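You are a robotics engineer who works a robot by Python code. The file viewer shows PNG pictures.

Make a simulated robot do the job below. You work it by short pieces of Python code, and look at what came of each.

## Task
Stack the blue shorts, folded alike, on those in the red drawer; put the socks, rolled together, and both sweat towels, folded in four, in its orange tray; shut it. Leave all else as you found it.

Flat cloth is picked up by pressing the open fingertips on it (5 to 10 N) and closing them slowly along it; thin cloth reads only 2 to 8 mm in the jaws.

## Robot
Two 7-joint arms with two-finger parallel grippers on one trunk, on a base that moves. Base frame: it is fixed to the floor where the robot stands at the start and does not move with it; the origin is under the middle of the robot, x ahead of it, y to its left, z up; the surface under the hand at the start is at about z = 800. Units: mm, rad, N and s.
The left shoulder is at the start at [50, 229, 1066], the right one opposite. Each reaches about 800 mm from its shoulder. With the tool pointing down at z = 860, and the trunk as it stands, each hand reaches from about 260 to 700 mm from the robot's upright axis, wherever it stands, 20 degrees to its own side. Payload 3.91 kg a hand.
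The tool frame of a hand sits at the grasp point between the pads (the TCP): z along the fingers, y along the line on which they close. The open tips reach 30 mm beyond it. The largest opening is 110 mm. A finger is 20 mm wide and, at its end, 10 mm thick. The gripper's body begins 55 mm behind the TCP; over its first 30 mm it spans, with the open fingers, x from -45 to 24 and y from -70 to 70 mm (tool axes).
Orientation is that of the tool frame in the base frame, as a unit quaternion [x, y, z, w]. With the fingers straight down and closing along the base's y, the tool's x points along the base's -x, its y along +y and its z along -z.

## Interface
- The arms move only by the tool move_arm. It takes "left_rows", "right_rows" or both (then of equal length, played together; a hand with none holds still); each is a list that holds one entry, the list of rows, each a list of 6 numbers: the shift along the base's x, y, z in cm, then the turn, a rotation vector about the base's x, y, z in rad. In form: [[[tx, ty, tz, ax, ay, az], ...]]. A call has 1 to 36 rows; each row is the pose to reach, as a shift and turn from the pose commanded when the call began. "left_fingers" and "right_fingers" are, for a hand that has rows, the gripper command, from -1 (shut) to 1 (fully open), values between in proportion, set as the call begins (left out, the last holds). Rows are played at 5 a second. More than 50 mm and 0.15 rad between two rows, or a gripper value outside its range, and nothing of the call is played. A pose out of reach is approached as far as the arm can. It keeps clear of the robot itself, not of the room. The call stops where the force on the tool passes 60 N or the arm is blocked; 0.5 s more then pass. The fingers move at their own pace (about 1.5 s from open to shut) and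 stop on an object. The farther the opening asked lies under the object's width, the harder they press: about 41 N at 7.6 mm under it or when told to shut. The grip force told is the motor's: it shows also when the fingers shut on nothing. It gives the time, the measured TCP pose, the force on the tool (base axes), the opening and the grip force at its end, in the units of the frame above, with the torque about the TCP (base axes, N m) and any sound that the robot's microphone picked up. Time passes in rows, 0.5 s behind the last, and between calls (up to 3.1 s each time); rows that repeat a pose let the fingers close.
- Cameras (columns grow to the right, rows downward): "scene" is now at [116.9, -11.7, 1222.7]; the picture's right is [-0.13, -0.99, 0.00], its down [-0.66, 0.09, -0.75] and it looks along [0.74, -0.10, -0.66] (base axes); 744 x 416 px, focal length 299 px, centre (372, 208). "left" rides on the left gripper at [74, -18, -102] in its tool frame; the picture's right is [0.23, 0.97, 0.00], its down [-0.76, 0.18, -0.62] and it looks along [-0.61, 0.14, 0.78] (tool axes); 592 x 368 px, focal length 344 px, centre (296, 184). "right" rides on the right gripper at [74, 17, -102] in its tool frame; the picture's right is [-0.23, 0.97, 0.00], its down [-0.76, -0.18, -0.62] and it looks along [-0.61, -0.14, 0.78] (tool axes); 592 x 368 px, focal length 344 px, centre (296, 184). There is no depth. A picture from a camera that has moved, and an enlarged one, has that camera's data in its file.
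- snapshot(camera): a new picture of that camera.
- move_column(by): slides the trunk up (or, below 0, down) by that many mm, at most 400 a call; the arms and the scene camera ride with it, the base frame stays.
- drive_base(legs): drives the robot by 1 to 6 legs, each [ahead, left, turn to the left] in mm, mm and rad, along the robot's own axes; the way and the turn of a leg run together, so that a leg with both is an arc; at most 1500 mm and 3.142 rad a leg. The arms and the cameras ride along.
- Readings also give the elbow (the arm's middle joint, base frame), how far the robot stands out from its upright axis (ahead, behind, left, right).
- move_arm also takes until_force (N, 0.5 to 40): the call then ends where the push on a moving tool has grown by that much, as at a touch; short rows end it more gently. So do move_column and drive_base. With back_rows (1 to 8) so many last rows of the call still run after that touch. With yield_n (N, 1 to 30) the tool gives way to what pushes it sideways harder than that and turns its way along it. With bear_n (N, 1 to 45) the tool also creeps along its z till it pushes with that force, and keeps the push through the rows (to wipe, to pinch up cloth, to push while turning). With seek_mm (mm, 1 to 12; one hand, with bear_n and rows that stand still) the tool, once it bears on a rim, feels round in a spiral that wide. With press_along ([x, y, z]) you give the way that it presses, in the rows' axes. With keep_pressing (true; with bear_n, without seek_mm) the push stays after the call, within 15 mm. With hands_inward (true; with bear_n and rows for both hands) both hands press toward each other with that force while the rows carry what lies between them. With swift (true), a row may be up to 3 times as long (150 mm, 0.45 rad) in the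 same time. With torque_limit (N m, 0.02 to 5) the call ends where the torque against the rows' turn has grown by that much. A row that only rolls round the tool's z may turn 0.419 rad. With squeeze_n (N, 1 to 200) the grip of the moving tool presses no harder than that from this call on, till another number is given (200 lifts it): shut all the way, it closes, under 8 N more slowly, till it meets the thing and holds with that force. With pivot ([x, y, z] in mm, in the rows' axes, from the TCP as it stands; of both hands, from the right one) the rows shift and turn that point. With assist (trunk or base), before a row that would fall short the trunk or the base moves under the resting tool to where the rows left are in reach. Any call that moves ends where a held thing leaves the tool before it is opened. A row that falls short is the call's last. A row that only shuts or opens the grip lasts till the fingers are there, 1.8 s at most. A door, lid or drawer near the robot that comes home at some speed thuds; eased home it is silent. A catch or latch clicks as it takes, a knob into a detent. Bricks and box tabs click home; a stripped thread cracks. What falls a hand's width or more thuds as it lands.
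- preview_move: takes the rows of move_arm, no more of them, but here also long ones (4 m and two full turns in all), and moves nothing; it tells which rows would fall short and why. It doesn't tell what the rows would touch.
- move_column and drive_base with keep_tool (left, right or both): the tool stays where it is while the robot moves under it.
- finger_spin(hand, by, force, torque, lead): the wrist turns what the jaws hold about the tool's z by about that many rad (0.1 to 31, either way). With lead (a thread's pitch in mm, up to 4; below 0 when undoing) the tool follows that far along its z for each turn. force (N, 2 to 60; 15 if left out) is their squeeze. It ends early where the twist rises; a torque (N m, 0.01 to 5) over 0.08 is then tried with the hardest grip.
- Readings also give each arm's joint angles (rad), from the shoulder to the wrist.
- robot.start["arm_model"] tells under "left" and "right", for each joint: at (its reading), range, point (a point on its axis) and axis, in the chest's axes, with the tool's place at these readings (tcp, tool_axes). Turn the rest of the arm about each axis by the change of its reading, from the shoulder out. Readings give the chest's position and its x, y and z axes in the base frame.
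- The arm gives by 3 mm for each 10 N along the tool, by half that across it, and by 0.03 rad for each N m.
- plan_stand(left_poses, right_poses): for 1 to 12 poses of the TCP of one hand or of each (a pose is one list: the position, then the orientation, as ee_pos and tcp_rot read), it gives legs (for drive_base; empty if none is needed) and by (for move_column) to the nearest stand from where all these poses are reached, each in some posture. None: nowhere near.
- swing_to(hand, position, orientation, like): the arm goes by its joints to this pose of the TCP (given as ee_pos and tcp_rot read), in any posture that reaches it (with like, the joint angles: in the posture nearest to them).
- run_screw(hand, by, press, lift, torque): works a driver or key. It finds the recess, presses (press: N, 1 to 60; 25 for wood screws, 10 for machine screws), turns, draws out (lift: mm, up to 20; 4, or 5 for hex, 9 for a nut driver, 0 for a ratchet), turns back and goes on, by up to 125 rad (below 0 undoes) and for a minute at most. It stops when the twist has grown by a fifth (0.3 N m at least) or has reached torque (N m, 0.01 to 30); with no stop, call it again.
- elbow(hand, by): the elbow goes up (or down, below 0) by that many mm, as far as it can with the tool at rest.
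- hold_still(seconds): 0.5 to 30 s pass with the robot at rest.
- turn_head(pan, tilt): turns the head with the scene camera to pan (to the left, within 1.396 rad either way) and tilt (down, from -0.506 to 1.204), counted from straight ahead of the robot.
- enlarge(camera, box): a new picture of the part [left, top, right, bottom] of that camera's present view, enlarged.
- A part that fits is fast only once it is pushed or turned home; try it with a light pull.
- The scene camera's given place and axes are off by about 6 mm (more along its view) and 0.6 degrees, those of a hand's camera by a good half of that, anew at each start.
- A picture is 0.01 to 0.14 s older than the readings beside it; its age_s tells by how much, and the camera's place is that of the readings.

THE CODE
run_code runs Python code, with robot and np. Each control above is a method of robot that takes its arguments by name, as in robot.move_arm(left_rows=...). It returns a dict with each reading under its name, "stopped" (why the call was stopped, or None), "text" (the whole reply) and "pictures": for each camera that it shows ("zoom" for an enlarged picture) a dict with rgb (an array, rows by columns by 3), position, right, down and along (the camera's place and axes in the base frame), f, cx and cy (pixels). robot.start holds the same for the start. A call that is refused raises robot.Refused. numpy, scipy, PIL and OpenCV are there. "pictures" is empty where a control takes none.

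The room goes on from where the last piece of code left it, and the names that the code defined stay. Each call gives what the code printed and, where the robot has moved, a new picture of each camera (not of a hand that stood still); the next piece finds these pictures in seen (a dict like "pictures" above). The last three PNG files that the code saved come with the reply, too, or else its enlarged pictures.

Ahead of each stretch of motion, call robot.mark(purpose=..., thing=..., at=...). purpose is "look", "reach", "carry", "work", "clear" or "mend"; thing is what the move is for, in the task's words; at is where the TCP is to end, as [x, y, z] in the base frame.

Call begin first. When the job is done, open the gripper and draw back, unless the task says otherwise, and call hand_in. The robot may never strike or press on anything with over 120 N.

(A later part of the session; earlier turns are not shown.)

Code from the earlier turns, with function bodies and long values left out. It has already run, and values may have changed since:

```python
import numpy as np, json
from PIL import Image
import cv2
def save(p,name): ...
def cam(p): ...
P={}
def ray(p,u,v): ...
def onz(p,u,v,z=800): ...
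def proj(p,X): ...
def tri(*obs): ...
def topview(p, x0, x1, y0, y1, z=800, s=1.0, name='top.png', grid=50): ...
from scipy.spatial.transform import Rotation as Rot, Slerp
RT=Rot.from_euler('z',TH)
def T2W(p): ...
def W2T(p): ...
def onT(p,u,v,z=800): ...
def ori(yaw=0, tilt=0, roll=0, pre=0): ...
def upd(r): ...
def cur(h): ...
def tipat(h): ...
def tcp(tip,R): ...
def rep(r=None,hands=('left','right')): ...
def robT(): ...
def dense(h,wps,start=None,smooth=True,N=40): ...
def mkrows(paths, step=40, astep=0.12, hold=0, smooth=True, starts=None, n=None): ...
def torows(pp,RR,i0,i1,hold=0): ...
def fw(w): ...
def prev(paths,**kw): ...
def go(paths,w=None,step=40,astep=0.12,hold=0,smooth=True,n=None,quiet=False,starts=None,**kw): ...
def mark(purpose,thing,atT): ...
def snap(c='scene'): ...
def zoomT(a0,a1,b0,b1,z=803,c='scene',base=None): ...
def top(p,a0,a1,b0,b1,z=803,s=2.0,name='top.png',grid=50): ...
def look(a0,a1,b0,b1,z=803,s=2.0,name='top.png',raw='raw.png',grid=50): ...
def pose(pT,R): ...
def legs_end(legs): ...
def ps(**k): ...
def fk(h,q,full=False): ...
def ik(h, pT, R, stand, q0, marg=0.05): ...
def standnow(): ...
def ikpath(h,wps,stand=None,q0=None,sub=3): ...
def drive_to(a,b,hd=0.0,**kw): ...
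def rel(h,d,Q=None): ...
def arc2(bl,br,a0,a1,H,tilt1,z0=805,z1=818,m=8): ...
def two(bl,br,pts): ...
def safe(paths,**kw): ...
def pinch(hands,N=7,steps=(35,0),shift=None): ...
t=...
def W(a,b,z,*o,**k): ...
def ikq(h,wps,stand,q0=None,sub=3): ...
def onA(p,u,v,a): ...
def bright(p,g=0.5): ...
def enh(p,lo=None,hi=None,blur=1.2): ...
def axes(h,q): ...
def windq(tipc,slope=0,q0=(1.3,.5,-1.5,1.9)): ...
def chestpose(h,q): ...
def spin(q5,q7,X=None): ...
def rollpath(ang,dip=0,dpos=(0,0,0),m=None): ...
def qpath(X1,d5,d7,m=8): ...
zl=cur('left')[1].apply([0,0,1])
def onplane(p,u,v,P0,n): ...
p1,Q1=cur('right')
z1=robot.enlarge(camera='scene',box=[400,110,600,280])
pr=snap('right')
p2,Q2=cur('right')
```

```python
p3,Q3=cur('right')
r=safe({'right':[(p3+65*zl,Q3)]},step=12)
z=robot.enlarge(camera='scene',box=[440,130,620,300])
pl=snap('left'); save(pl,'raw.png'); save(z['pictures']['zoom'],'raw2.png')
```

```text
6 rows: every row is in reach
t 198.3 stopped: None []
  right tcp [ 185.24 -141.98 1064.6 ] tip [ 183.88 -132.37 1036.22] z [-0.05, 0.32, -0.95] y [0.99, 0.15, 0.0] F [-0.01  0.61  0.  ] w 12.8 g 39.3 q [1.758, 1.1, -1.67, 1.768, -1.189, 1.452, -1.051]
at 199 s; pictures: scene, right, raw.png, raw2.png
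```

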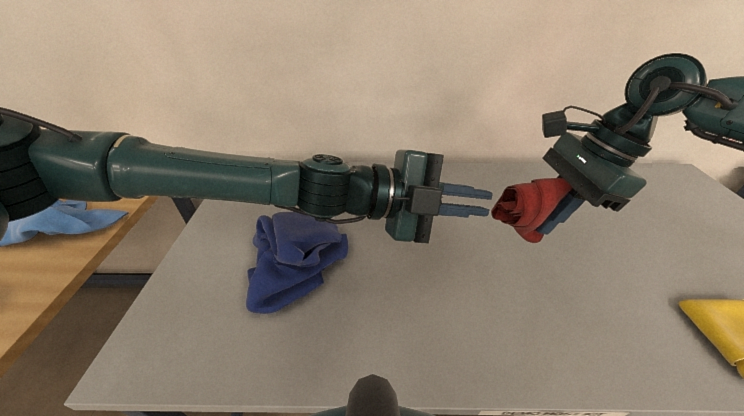

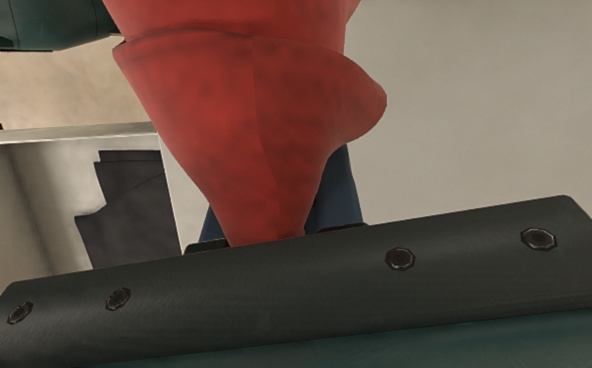

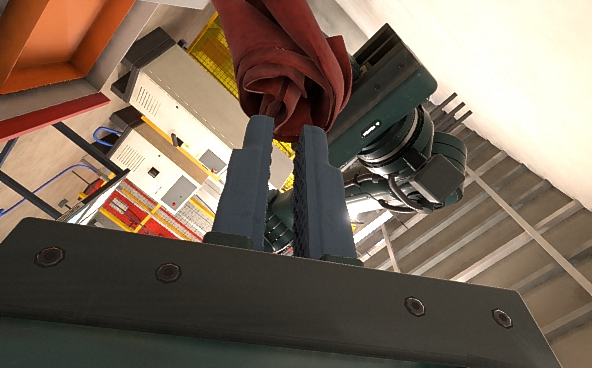

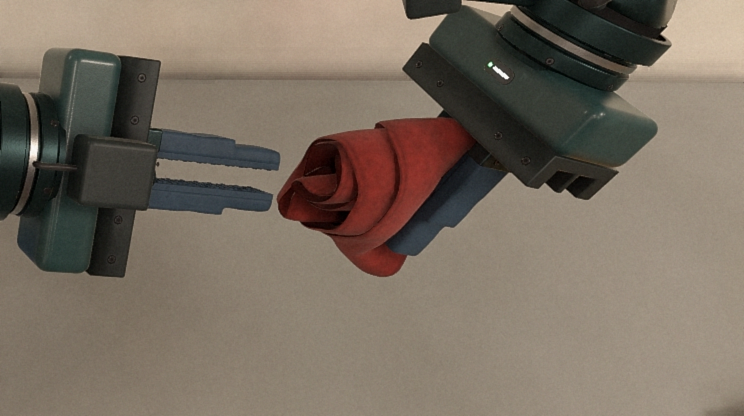

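```python
pa={'right':[W(160,-250,985,-70,-12,-8),W(118,-365,880,-54,-7,-22),W(110,-385,818,-50,-6,-25)]}
out=mkrows(pa,step=[26,22,12],n=21); pp,RR=out['right']
rr=torows(pp,RR,0,len(pp)-1); m=len(rr)
zlw=RT.apply(cur('left')[1].apply([0,0,1]))
lr=[[0,0,0]+[float(v) for v in -zlw*8.3*i/m] for i in range(1,m+1)]
t=robot.preview_move(left_rows=[lr],right_rows=[rr])['text']; print(m,t)
assert 'every row' in t
mark('carry','rolled socks: set down by the drawer',pa['right'][-1][0])
r=upd(robot.move_arm(left_rows=[lr],right_rows=[rr])); rep(r)
p=zoomT(20,220,-480,-280,z=830)
```

```text
Traceback (most recent call last):
  File "code80", line 6, in <module>
    t=robot.preview_move(left_rows=[lr],right_rows=[rr])['text']; print(m,t)
      ~~~~~~~~~~~~~~~~~~^^^^^^^^^^^^^^^^^^^^^^^^^^^^^^^^
Refused: 7.31450342639431 is not a number from -6.98132 to 6.98132
at 199 s; pictures: none, as the robot has not moved
```

```python
lr=[[0,0,0]+[float(v) for v in Rot.from_rotvec(-zlw*8.3*i/m).as_rotvec()] for i in range(1,m+1)]
t=robot.preview_move(left_rows=[lr],right_rows=[rr])['text']; print(m,t)
assert 'every row' in t
mark('carry','rolled socks: set down by the drawer',pa['right'][-1][0])
r=upd(robot.move_arm(left_rows=[lr],right_rows=[rr])); rep(r)
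p=zoomT(20,220,-480,-280,z=830)
```

```text
21 left hand would fall short: row 8, 9, 10, 11, 12, 13, 14, 15, 16 (row 8: joint 5, 7 at its end (1 is at the shoulder); short by 1.0 mm and 3.054 rad; another posture of the arm reaches the last pose; with assist the robot looks for a place from which the rows are in reach)
Traceback (most recent call last):
  File "code81", line 3, in <module>
    assert 'every row' in t
           ^^^^^^^^^^^^^^^^
AssertionError
at 199 s; pictures: scene
```

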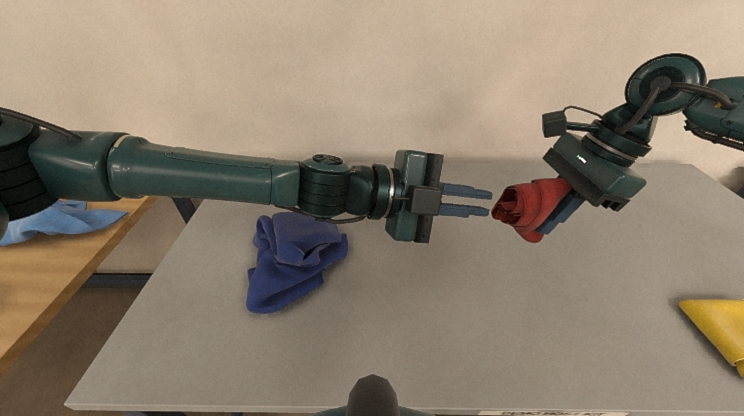

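```python
lr=[[0,0,0]+[float(v) for v in -zlw*6.9*i/m] for i in range(1,m+1)]
t=robot.preview_move(left_rows=[lr],right_rows=[rr])['text']; print(m,t)
assert 'every row' in t
mark('carry','rolled socks: set down by the drawer',pa['right'][-1][0])
r=upd(robot.move_arm(left_rows=[lr],right_rows=[rr])); rep(r)
p=zoomT(20,220,-480,-280,z=830)
```

```text
21 every row is in reach
t 203.4 stopped: None []
  left tcp [ 163.85    1.95 1104.2 ] tip [ 168.08  -26.98 1097.48] z [0.14, -0.96, -0.22] y [0.9, 0.03, 0.43] F [-0.01 -1.02  1.9 ] w 11.5 g 0.0 q [1.82, 0.394, -2.033, 1.883, -1.574, -0.187, 2.8]
  right tcp [ 120.81 -378.73  845.2 ] tip [ 109.18 -384.6   818.18] z [-0.39, -0.2, -0.9] y [0.67, 0.61, -0.42] F [0.22 0.45 0.  ] w 12.0 g 35.9 q [1.403, 1.126, -1.953, 1.342, -1.623, 1.473, -2.033]
at 204 s; pictures: scene, right, left, 326_zoom.png
```

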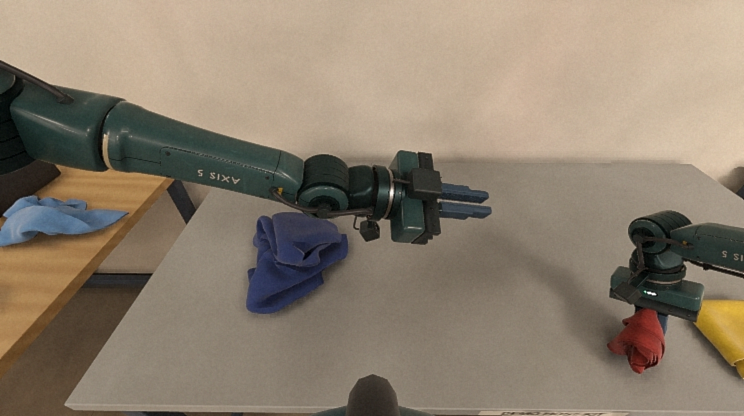

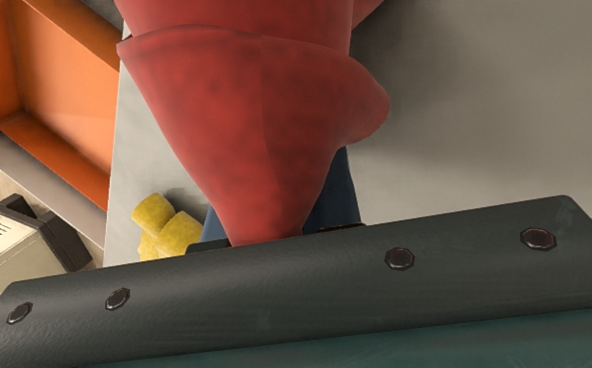

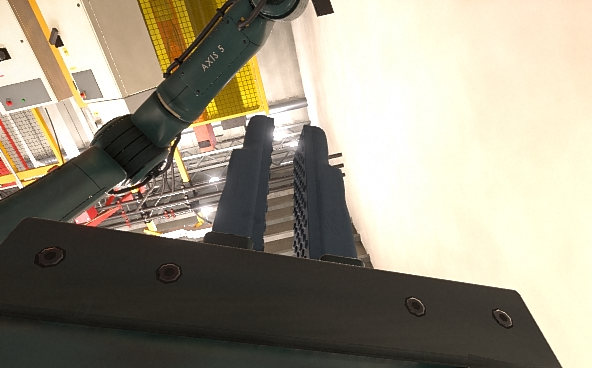

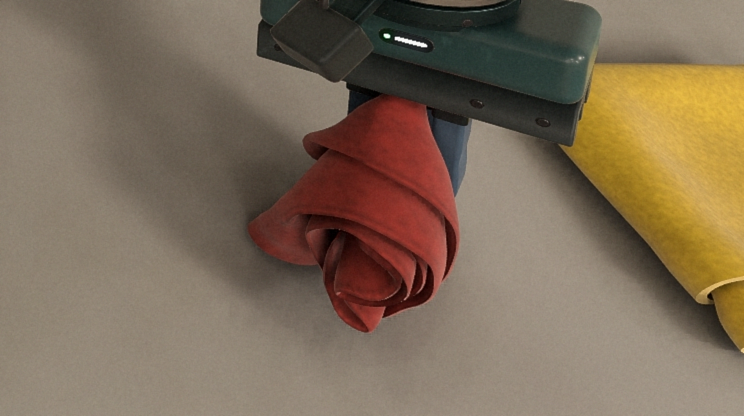

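```python
pa={'right':[W(111,-385,826,-50,-6,-23),W(135,-372,900,-50,-4,-15),W(150,-250,990,-30,0,0)]}
mark('clear','rolled socks',pa['right'][-1][0])
r=safe(pa,w={'right':70},step=[3,22,42])
p=look(0,220,-500,-270,z=825,s=2.5)
```

```text
11 rows: every row is in reach
t 206.3 stopped: None []
  right tcp [ 150.17 -249.6  1019.9 ] tip [ 150.18 -249.54  989.9 ] z [0.0, 0.0, -1.0] y [0.49, 0.87, 0.0] F [ 0.06  0.22 -0.2 ] w 70.5 g 0.1 q [1.768, 1.306, -1.773, 1.901, -1.524, 1.543, -2.028]
at 206 s; pictures: scene, right, raw.png, top.png
```

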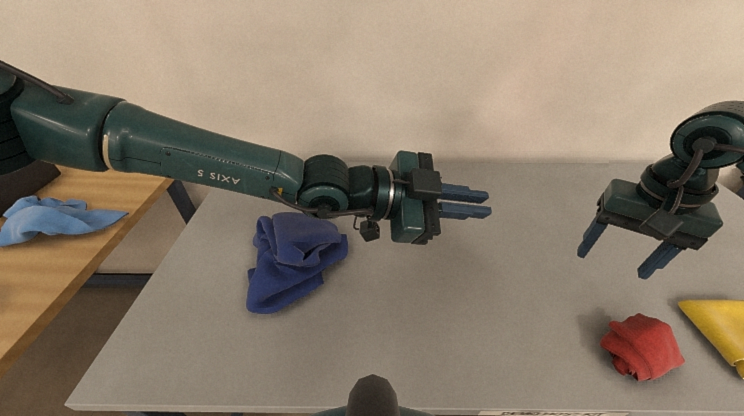

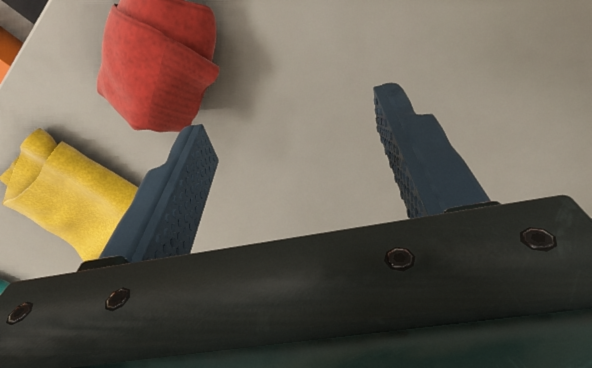

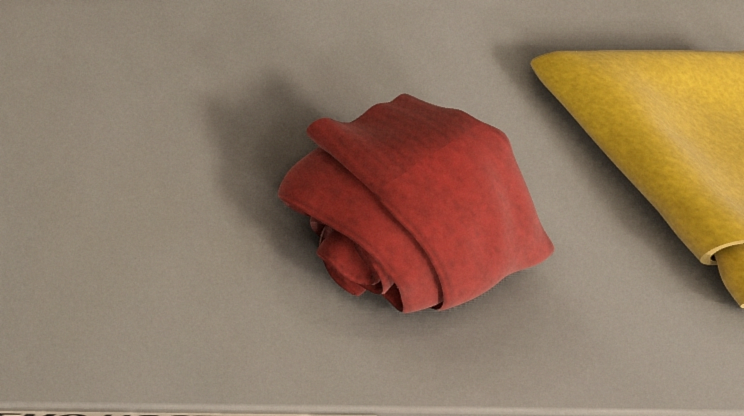

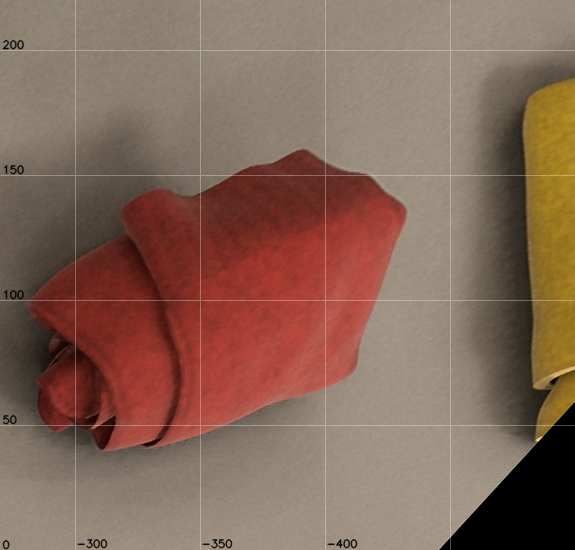

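```python
def swing(h,pT,R_,like):
    r=upd(robot.swing_to(hand=h,position=[float(v) for v in T2W(pT)],orientation=[float(v) for v in (RT*R_).as_quat()],like=[float(v) for v in like])); rep(r,(h,)); return r
pT=np.array([170,440,1040.]); R_=ori(-40,0)
q,ep,er=ik('left',pT,R_,standnow(),[1.9,0.7,-1.8,1.8,1.7,-1.5,0.3]); print(q,ep,er)
mark('reach','blue shorts',pT)
try: swing('left',pT,R_,q)
except robot.Refused as e: print(e)
p=zoomT(150,420,150,420,z=830); P['zh2']=p
```

```text
[ 1.88  1.11 -1.86  1.86  1.7  -1.52  0.01] 0.0018352707210053574 1.1002634097292176e-05
t 211.1 stopped: None []
  left tcp [ 169.32  439.63 1040.1 ] tip [ 169.31  439.58 1010.1 ] z [-0.0, -0.0, -1.0] y [0.64, 0.77, -0.0] F [ 0.58 -0.4   0.2 ] w 11.5 g 0.1 q [1.822, 1.131, -1.789, 1.868, 1.677, -1.548, 0.017]
at 211 s; pictures: scene, left, 335_zoom.png
```

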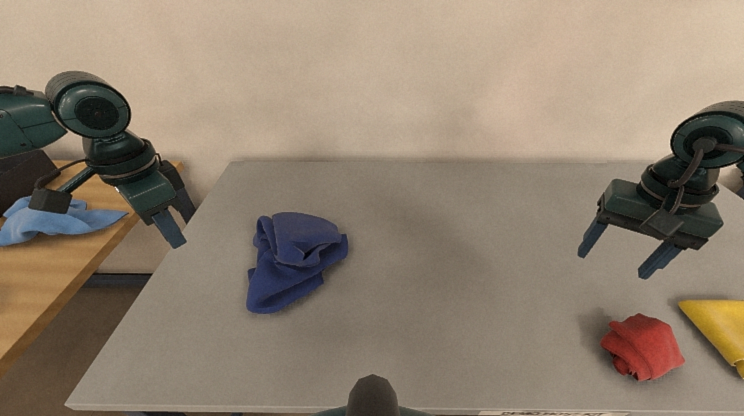

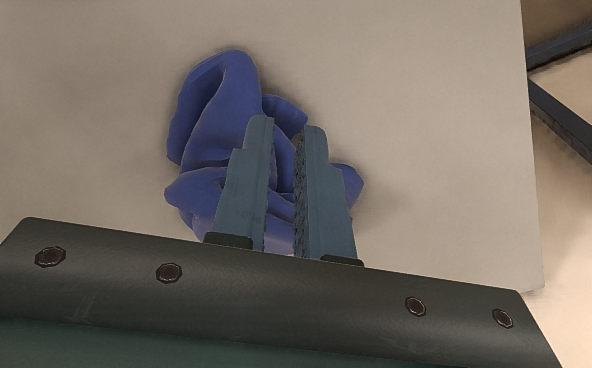

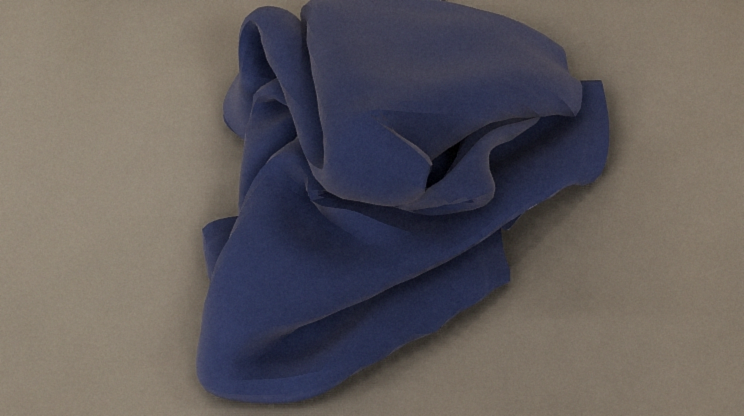

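```python
def big(p,name,g=0.65,k=1.6,gain=1.0):
    im=(255*np.clip(p['rgb']/255.*gain,0,1)**g).astype('u1')
    Image.fromarray(cv2.resize(im,None,fx=k,fy=k,interpolation=cv2.INTER_CUBIC)).save(name)
def zb(c,box): return robot.enlarge(camera=c,box=box)['pictures']['zoom']
a=zb('scene',[240,205,364,275]); b=zb('scene',[236,250,360,320]); c=zb('left',[150,40,380,250])
P['zh3']=a;P['zh4']=b;P['zh5']=c
big(a,'a.png',gain=1.6);big(b,'b.png',gain=1.6);big(c,'c.png',gain=1.2)
```

```text
at 211 s; pictures: a.png, b.png, c.png
```

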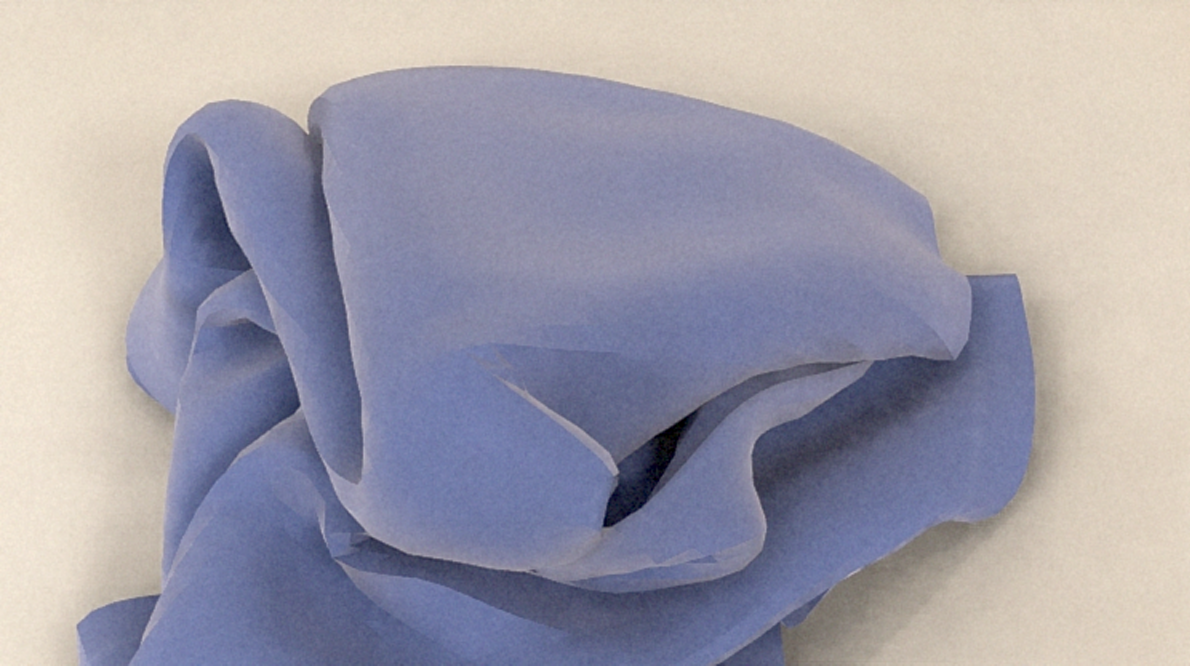

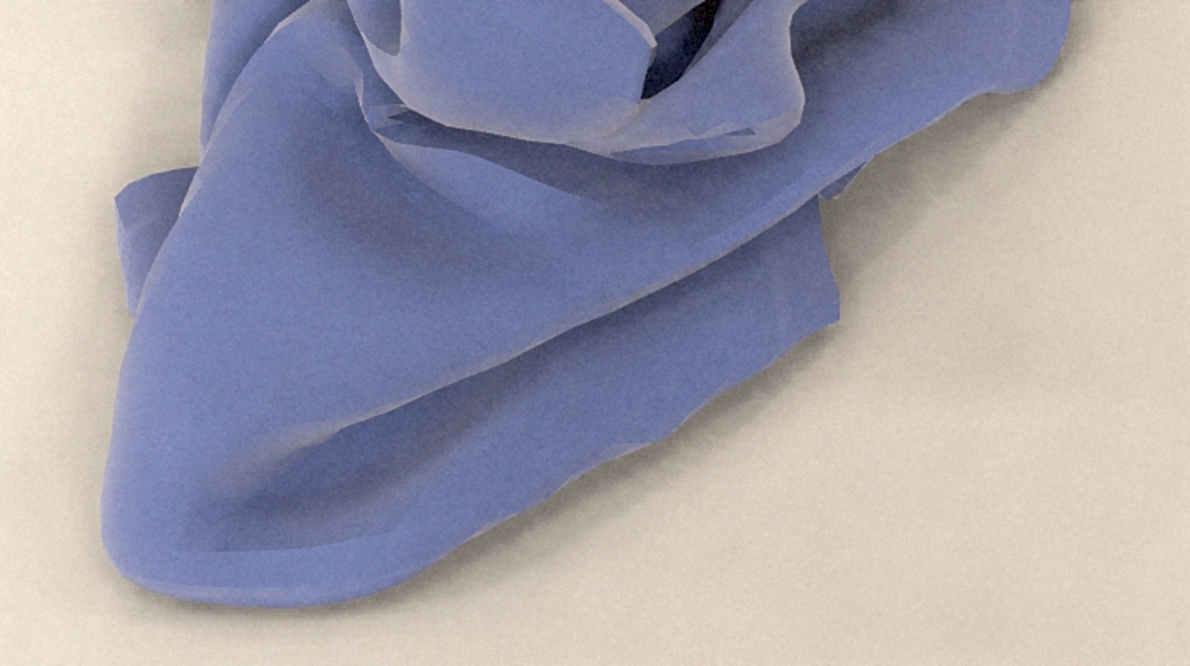

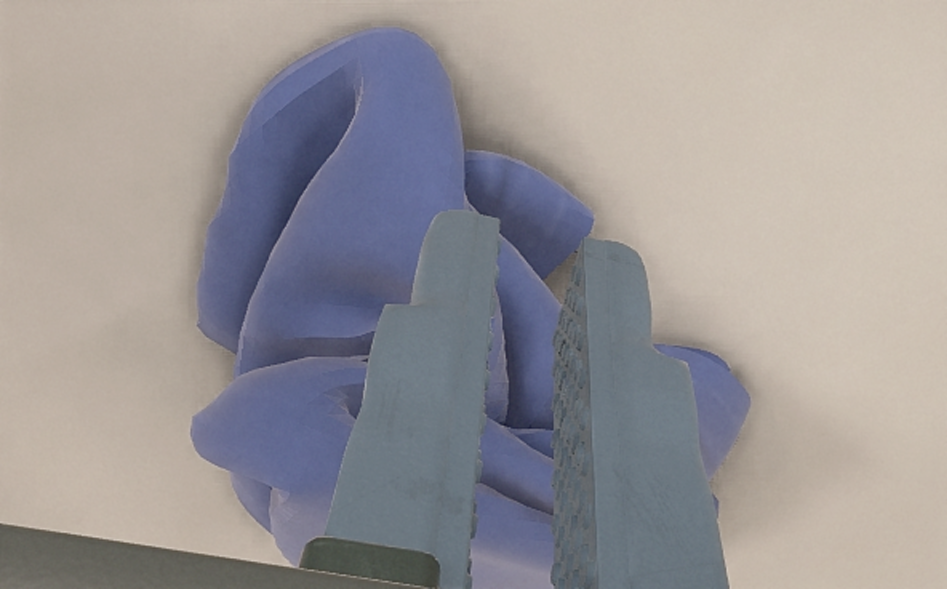

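```python
def contrast(p,name,k=1.5,blur=1.0):
    g=cv2.GaussianBlur(p['rgb'].astype('f4'),(0,0),blur); m=g[...,2]>g[...,0]*1.15
    L=g.mean(2); lo,hi=np.percentile(L[m],[1,99.5]) if m.sum()>100 else (L.min(),L.max())
    im=np.clip((L-lo)/(hi-lo),0,1)*235; im=np.dstack([im]*3); im[~m]=(255,235,200)
    Image.fromarray(cv2.resize(im.astype('u1'),None,fx=k,fy=k,interpolation=cv2.INTER_CUBIC)).save(name)
a=zb('left',[235,80,334,142]); contrast(a,'a.png')
b=zb('left',[155,45,275,175]); contrast(b,'b.png')
c=zb('scene',[240,208,364,318]); contrast(c,'c.png',k=2)
```

```text
at 211 s; pictures: a.png, b.png, c.png
```

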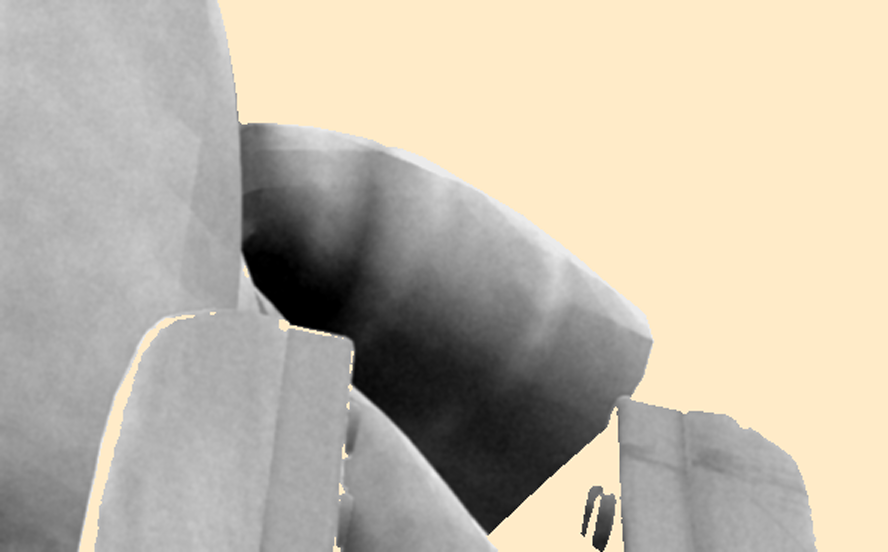

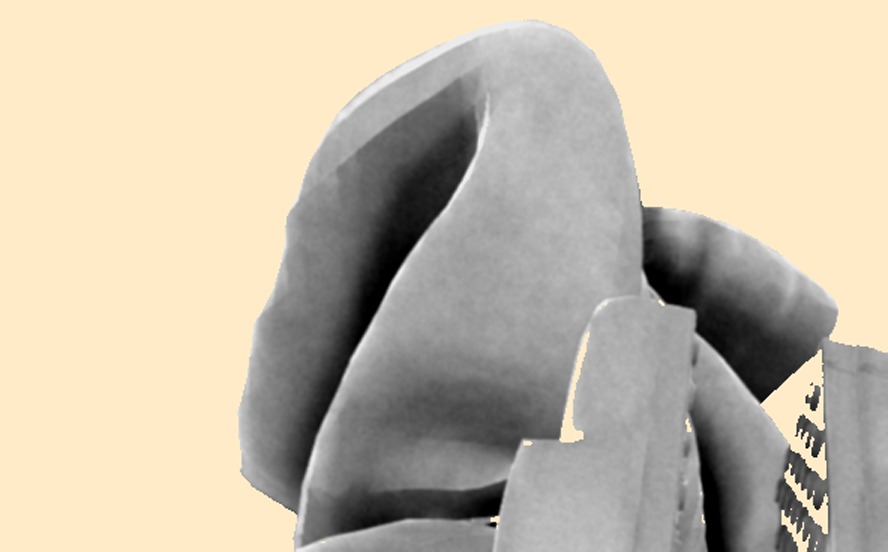

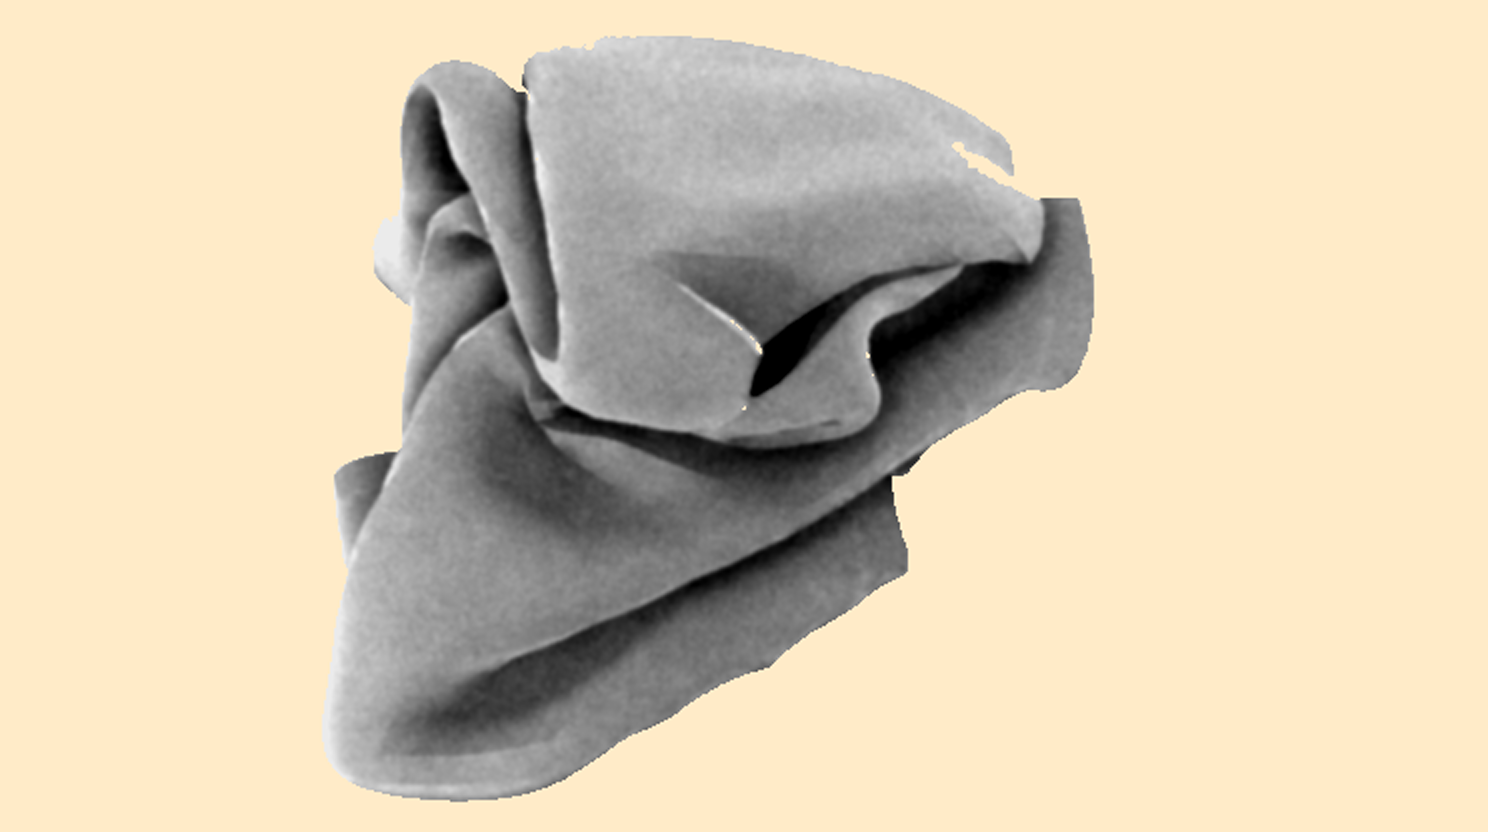

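```python
X,e=tri((P['zh4'],72.5,122),(P['zh5'],371,138)); print(W2T(X),e)
X2,e=tri((P['zh4'],72.5,122),(P['zh1'],176,249)); print(W2T(X2),e)
X,e=tri((P['zh4'],72.5,122),(P['zh5'],371,138),(P['zh1'],176,249)); print(W2T(X),e)
for uv in [(371,138),(340,112),(292,94),(340,172),(300,140)]: print(uv,[onT(P['zh5'],*uv,zz) for zz in (803,820)])
print(onT(P['zh4'],81,197,803),onT(P['zh4'],120,106,810))
top(bright(P['zh5'],0.7),140,440,150,450,z=812,s=2.5)
```

```text
[266.12 405.38 806.43] [array([-1.2,  2.6]), array([0.2, 1.7])]
[270.5  406.32 801.58] [array([3.6, 1. ]), array([-2.1, -0.9])]
[267.3  405.08 803.88] [array([2.5, 4.1]), array([0.5, 1.5]), array([-1.8, -1.3])]
(371, 138) [array([266.68, 405.08, 803.  ]), array([258.37, 408.62, 820.  ])]
(340, 112) [array([242.39, 395.96, 803.  ]), array([235.3 , 399.96, 820.  ])]
(292, 94) [array([219.24, 375.9 , 803.  ]), array([213.31, 380.91, 820.  ])]
(340, 172) [array([279.67, 376.46, 803.  ]), array([270.71, 381.44, 820.  ])]
(300, 140) [array([247.81, 364.89, 803.  ]), array([240.44, 370.46, 820.  ])]
[236.26 393.1  803.  ] [272.28 387.81 810.  ]
at 211 s; pictures: top.png
```

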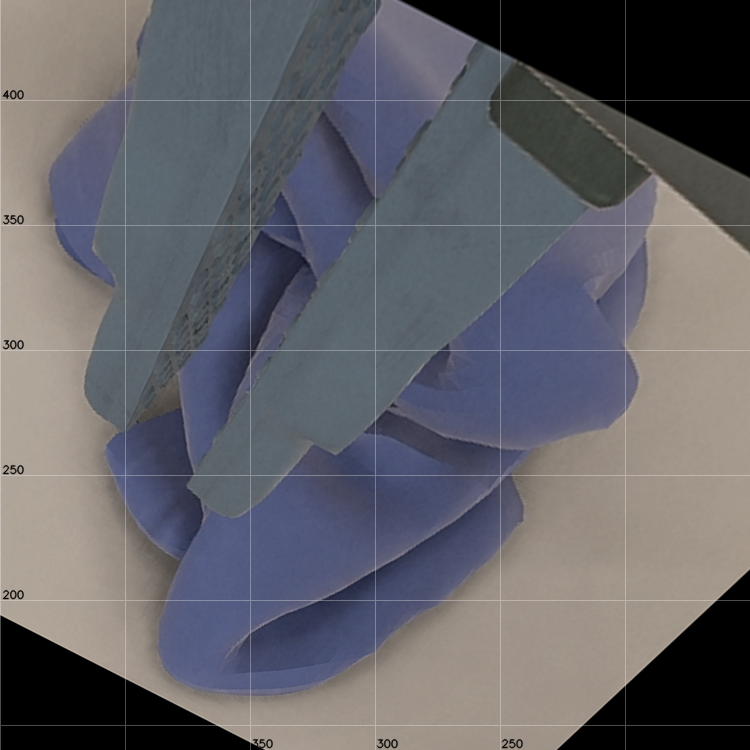

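```python
mark('reach','blue shorts, free corner',[251,389,834])
r=safe({'left':[W(235,400,880,-72),W(251,389,822,-80)]},w={'left':30},step=[40,22],astep=0.14)
pl=snap('left'); big(zb('left',[170,40,420,200]),'a.png',gain=1.2)
```

```text
7 rows: every row is in reach
t 212.9 stopped: None []
  left tcp [251.32 388.82 851.7 ] tip [251.29 388.99 821.7 ] z [-0.0, 0.01, -1.0] y [0.98, 0.18, -0.0] F [ 0.55 -0.2   1.1 ] w 29.5 g 0.0 q [1.438, 0.737, -1.878, 1.398, 1.534, -1.169, -0.714]
at 213 s; pictures: scene, left, a.png
```

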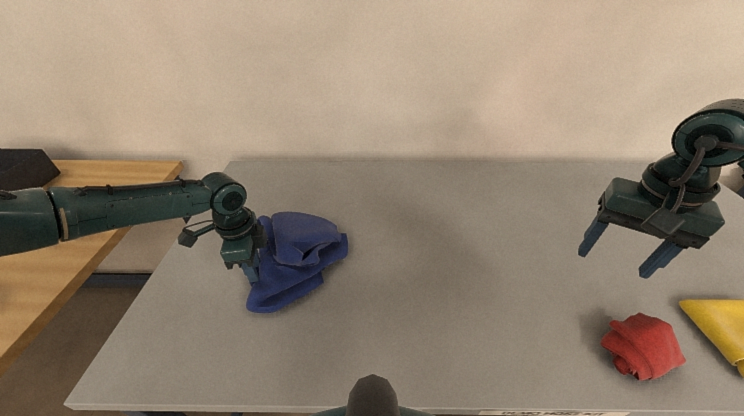

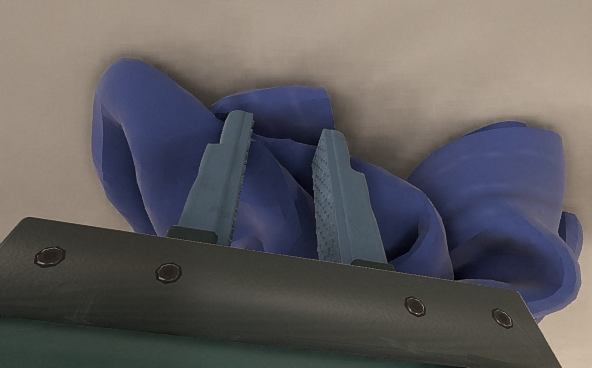

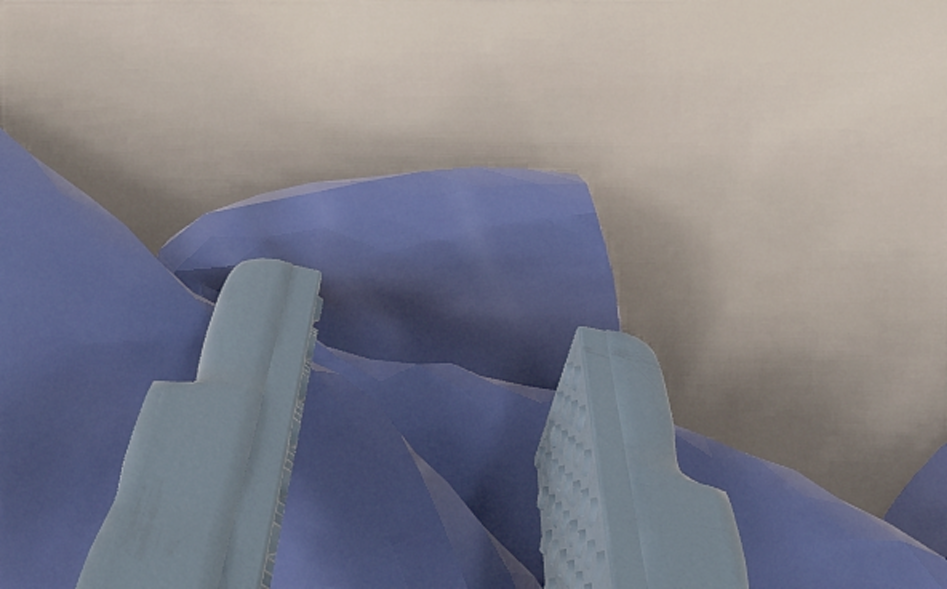

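```python
for uv in [(324,88),(290,86),(225,97),(332,125),(300,140),(255,133)]: print(uv,[onT(pl,*uv,zz)[:2] for zz in (804,812,825)])
c,Q=cur('left'); print([proj(pl,T2W(c+Q.apply([10,s*14.75,30]))) for s in(-1,1)])
contrast(zb('left',[400,110,590,260]),'a.png')
```

```text
(324, 88) [array([257.51, 406.99]), array([255.55, 409.79]), array([252.38, 414.35])]
(290, 86) [array([242.96, 401.77]), array([241.79, 404.86]), array([239.87, 409.87])]
(225, 97) [array([217.43, 385.06]), array([217.61, 389.04]), array([217.92, 395.5 ])]
(332, 125) [array([269.41, 391.58]), array([266.82, 395.21]), array([262.61, 401.11])]
(300, 140) [array([258.46, 377.67]), array([256.46, 382.04]), array([253.2 , 389.15])]
(255, 133) [array([236.35, 372.55]), array([235.52, 377.2 ]), array([234.19, 384.75])]
[array([266.61, 107.5 ]), array([334.69, 121.79])]
at 213 s; pictures: a.png
```

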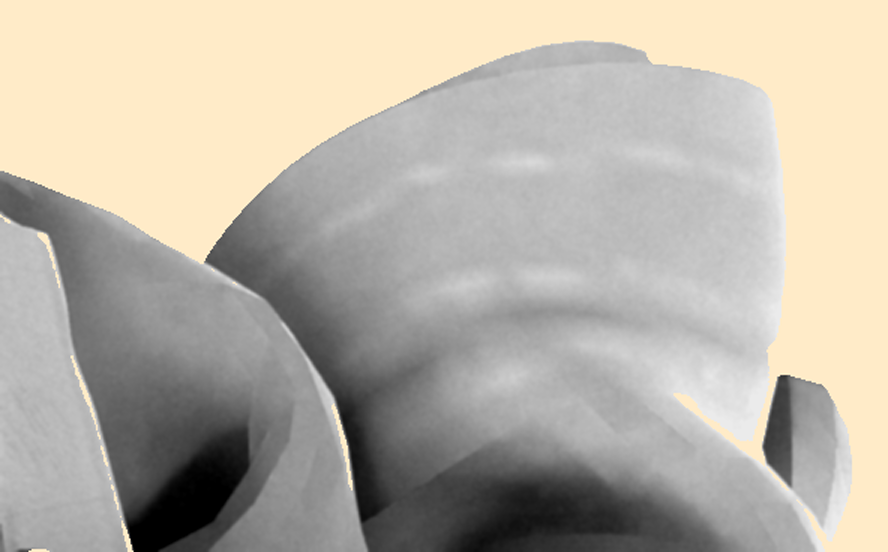

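```python
P['l12']=pl
for n,o in dict(c2=[(pl,561,137),(P['zh5'],469,251)],c2b=[(pl,561,137),(P['zh5'],455,226)],under=[(pl,526,124),(P['zh5'],455,226)],c2s=[(pl,561,137),(P['zh3'],80,212)],c1=[(pl,325,88),(P['zh5'],371,138),(P['zh4'],72.5,122)]).items():
    X,e=tri(*o); print(n,W2T(X),e)
for uv in [(561,137),(526,124),(490,131),(445,150),(563,200),(500,198)]: print(uv,[onT(pl,*uv,zz)[:2] for zz in (804,820,840)])
top(bright(pl,0.7),150,470,250,470,z=808,s=3)
big(zb('left',[400,100,590,300]),'a.png',gain=1.2)
```

```text
c2 [384.7  428.57 797.17] [array([-1.8,  1.1]), array([ 1.3, -0.2])]
c2b [296.17 442.13 881.41] [array([-13.3,  10.5]), array([ 6.6, -1.7])]
under [347.45 430.01 812.86] [array([-2.9,  1.5]), array([ 1.9, -0. ])]
c2s [374.87 429.59 797.71] [array([-13.5,  -6.5]), array([ -1.5, -15.5])]
c1 [262.04 406.05 808.34] [array([7.8, 9.5]), array([-1.6, -2.6]), array([-7.8,  8.3])]
(561, 137) [array([377.79, 430.75]), array([361.03, 433.82]), array([340.07, 437.66])]
(526, 124) [array([356.03, 429.34]), array([341.59, 432.57]), array([323.54, 436.59])]
(490, 131) [array([342.68, 419.4 ]), array([329.66, 423.68]), array([313.4 , 429.04])]
(445, 150) [array([329.35, 401.6 ]), array([317.76, 407.79]), array([303.27, 415.53])]
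(563, 200) [array([413.61, 400.74]), array([393.02, 407.02]), array([367.27, 414.87])]
(500, 198) [array([379.15, 387.61]), array([362.24, 395.29]), array([341.1, 404.9])]
at 213 s; pictures: top.png, a.png
```

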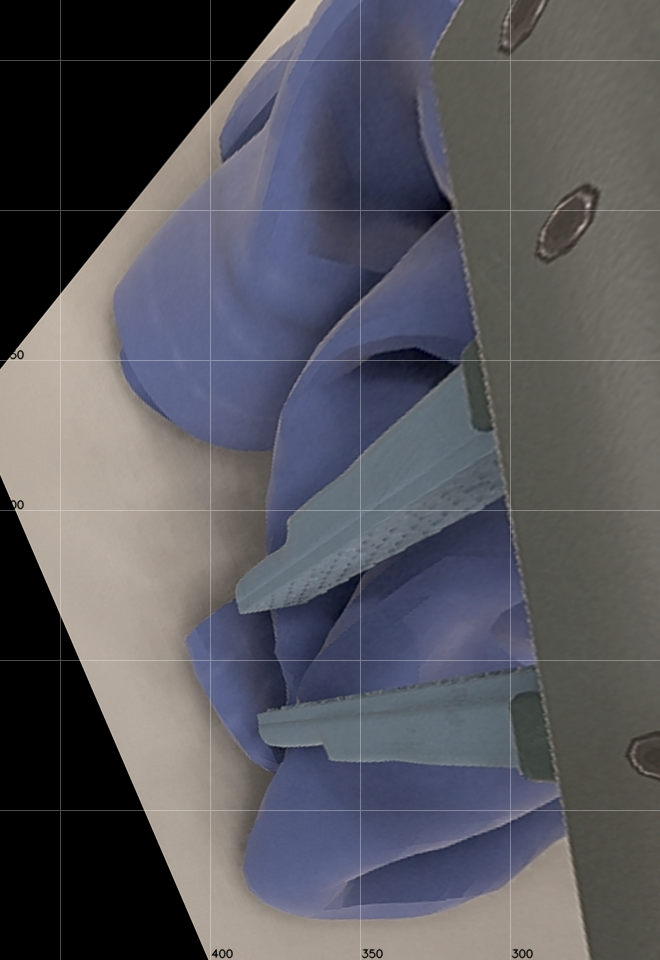

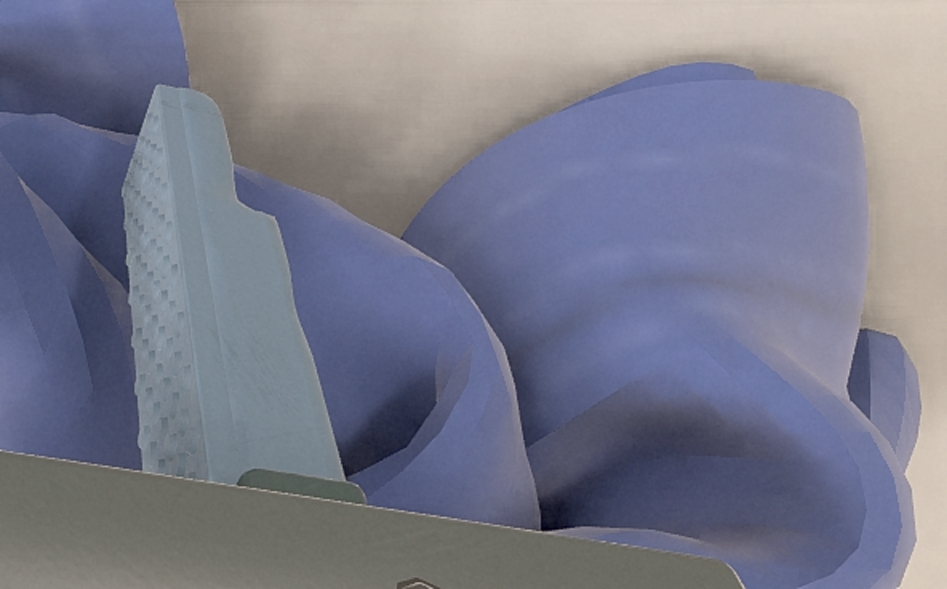

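```python
st=(-232,340,0,1140)
q=ikpath('right',[(np.array([180,-30,960.]),ori(-30)),W(200,200,960,-140),W(240,380,920,-250),W(251,396,805,-258),W(235,400,830,-258,0,35),W(200,300,1100,-160),W(200,150,1250,-90)],st)
q=ikpath('left',[(np.array([250,610,900.]),ori(-70)),W(358,413,870,-60),W(358,413,805,-60),W(300,470,1000,-20),W(200,500,1250,30)],st)
```

```text
right [180. -30. 960.] err 0.0 0.000 [1.77, 1.29, -1.77, 1.9, -1.52, 1.55, -2.02] elbow [ -79. -182. 1157.]
right [200. 200. 990.] err 0.0 0.000 [1.83, 0.68, -1.76, 1.87, -1.39, 1.49, 0.47] elbow [  65.  -68. 1201.]
right [240. 380. 950.] err 0.0 0.000 [1.78, 0.07, -1.86, 1.35, -1.3, 1.35, 2.45] elbow [ 123.  110. 1199.]
right [251. 396. 835.] err 0.0 0.000 [1.57, -0.05, -1.98, 1.17, -1.4, 1.2, 2.54] elbow [ 127.  144. 1132.]
right [252. 404. 855.] err 16.9 0.077 [1.34, -0.35, -1.57, 0.32, -1.43, 1.86, 2.07] elbow [  95.  237. 1076.]
right [ 200.  300. 1130.] err 0.0 0.000 [1.76, 0.3, -1.24, 1.56, -1.38, 1.96, 0.97] elbow [ 113.   37. 1203.]
right [ 200.  150. 1280.] err 0.0 0.000 [2.44, 0.55, -1.83, 1.32, -0.9, 1.96, -0.77] elbow [  -1.  -36. 1345.]
left [250. 610. 900.] err 0.0 0.000 [1.64, 0.9, -1.82, 1.68, 1.59, -1.37, -0.45] elbow [  25.  800. 1150.]
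left [358. 413. 900.] err 0.0 0.000 [1.56, 0.16, -1.76, 0.92, 1.68, -1.42, -0.3] elbow [ 127.  601. 1134.]
left [358. 413. 835.] err 0.0 0.000 [1.45, 0.13, -1.79, 0.84, 1.64, -1.32, -0.33] elbow [ 125.  589. 1099.]
left [ 300.  470. 1030.] err 0.0 0.000 [1.83, 0.46, -1.71, 1.37, 1.8, -1.59, 0.54] elbow [  95.  690. 1209.]
left [ 200.  500. 1280.] err 0.0 0.000 [2.4, 0.49, -1.77, 1.3, 2.23, -1.96, 1.39] elbow [  12.  699. 1346.]
at 213 s; pictures: none, as the robot has not moved
```

```python
mark('reach','blue shorts, waistband corners',[300,630,900])
r=safe({'left':[W(251,400,850,-78),W(270,410,930,-62)]},w={'left':36},step=[20,35])
r=drive_to(-232,340,0)
r=upd(robot.move_column(by=-60)); rep(r)
p=zoomT(150,440,170,450,z=830); P['zh6']=p; big(p,'a.png',gain=1.5)
```

```text
4 rows: every row is in reach
t 214.2 stopped: None []
  left tcp [269.63 410.91 960.8 ] tip [269.9  410.78 930.8 ] z [0.01, -0.0, -1.0] y [0.88, 0.47, 0.01] F [ 0.45 -0.22  0.2 ] w 35.5 g 0.0 q [1.632, 0.805, -1.817, 1.421, 1.644, -1.368, -0.485]
leg [ 32.69 220.26  -0.01] -> (array([-227.4,  340.2]), np.float64(-0.0046374495742505795)) None [600.0, 300.0, 500.0, 590.0]
t 218.1 stopped: None []
  left tcp [304.04 626.7  901.1 ] tip [304.31 626.57 871.1 ] z [0.01, -0.0, -1.0] y [0.89, 0.46, 0.01] F [ 0.58 -0.4   0.3 ] w 35.5 g 0.0 q [1.634, 0.805, -1.819, 1.421, 1.644, -1.367, -0.485]
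  right tcp [177.94 -32.63 960.2 ] tip [177.95 -32.57 930.2 ] z [0.0, 0.0, -1.0] y [0.5, 0.86, 0.0] F [ 0.01  0.51 -0.2 ] w 70.5 g 0.1 q [1.768, 1.306, -1.761, 1.897, -1.52, 1.553, -2.03]
at 218 s; pictures: scene, right, left, a.png
```

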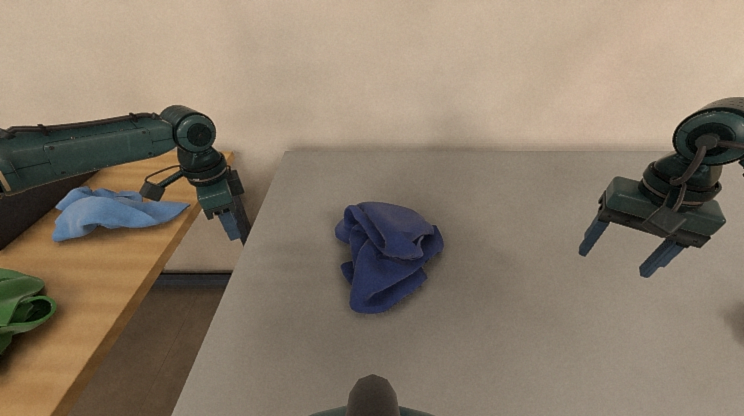

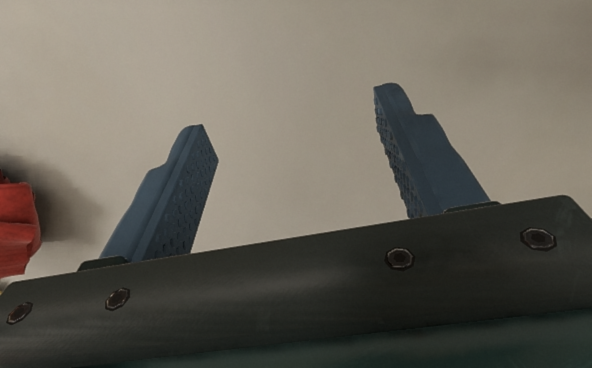

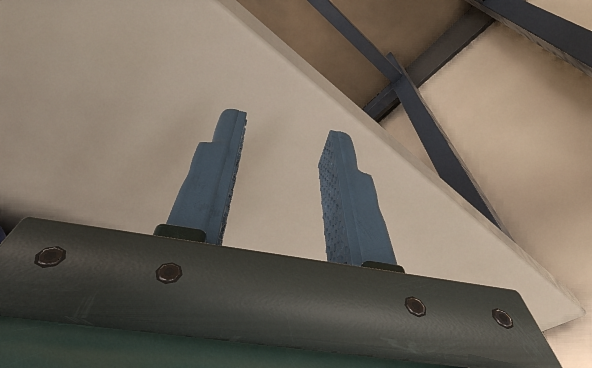

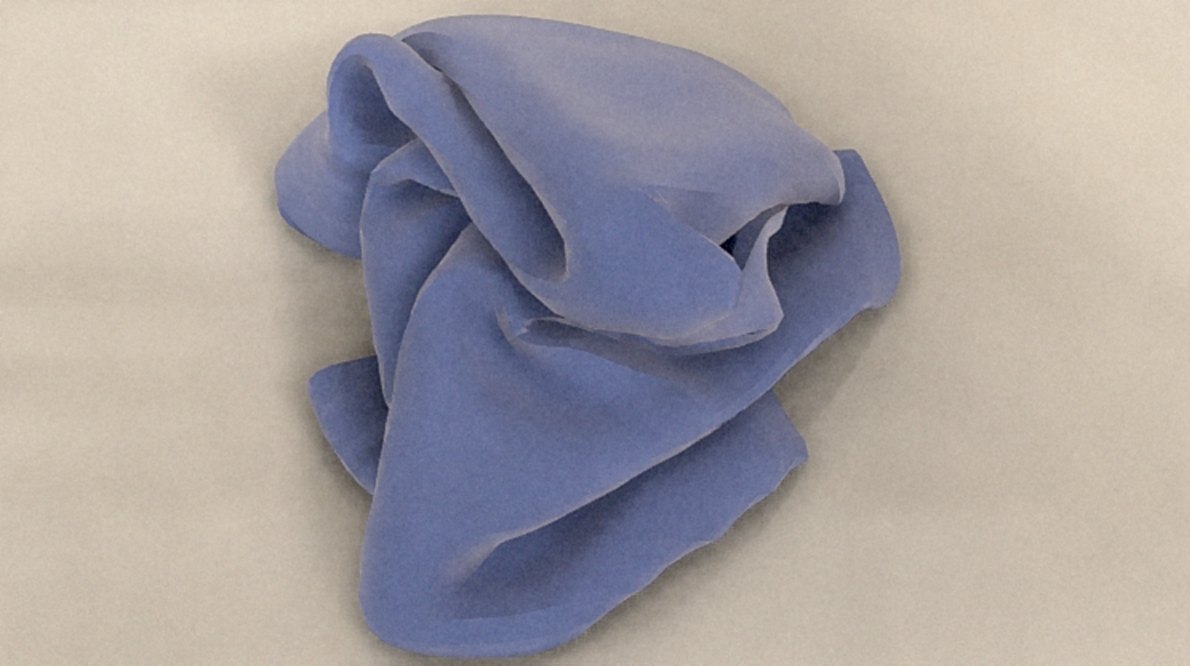

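```python
for n,uv in dict(c1=(309,380),c1far=(372,357),c1near=(372,493),c2=(276,175),c2b=(280,212),c2c=(358,258),c2d=(327,112)).items(): print(n,onT(p,uv[0]/1.6,uv[1]/1.6,807))
print('heap edge',onT(p,385/1.6,410/1.6,825),onT(p,375/1.6,490/1.6,820))
pa={'right':[W(205,170,960,-125),W(240,360,935,-235),W(248,395,880,-256),W(248,395,835,-256)]}
mark('reach','blue shorts, near waistband corner',[248,395,834])
r=safe(pa,w={'right':28},step=[42,42,35,22],astep=0.145)
big(zb('right',[170,40,420,200]),'a.png',gain=1.2)
big(zoomT(190,320,340,450,z=815),'b.png',gain=1.5)
```

```text
c1 [266.83 404.64 807.  ]
c1far [277.06 382.86 807.  ]
c1near [219.91 380.   807.  ]
c2 [368.52 425.69 807.  ]
c2b [348.32 422.27 807.  ]
c2c [324.39 390.54 807.  ]
c2d [405.09 407.93 807.  ]
heap edge [240.25 375.85 825.  ] [212.17 378.05 820.  ]
30 rows: right hand would fall short: row 23, 24, 25, 26, 27, 28, 29, 30 (row 23: joint 7 at its end (1 is at the shoulder); short by 3.0 mm and 1.379 rad; another posture of the arm reaches the last pose; with assist the robot looks for a place from which the rows are in reach)
Traceback (most recent call last):
  File "code93", line 5, in <module>
    r=safe(pa,w={'right':28},step=[42,42,35,22],astep=0.145)
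  File "code20", line 4, in safe
    if 'every row is in reach' not in r['text']: raise RuntimeError('not in reach')
                                                 ^^^^^^^^^^^^^^^^^^^^^^^^^^^^^^^^^^
RuntimeError: not in reach
at 218 s; pictures: scene
```

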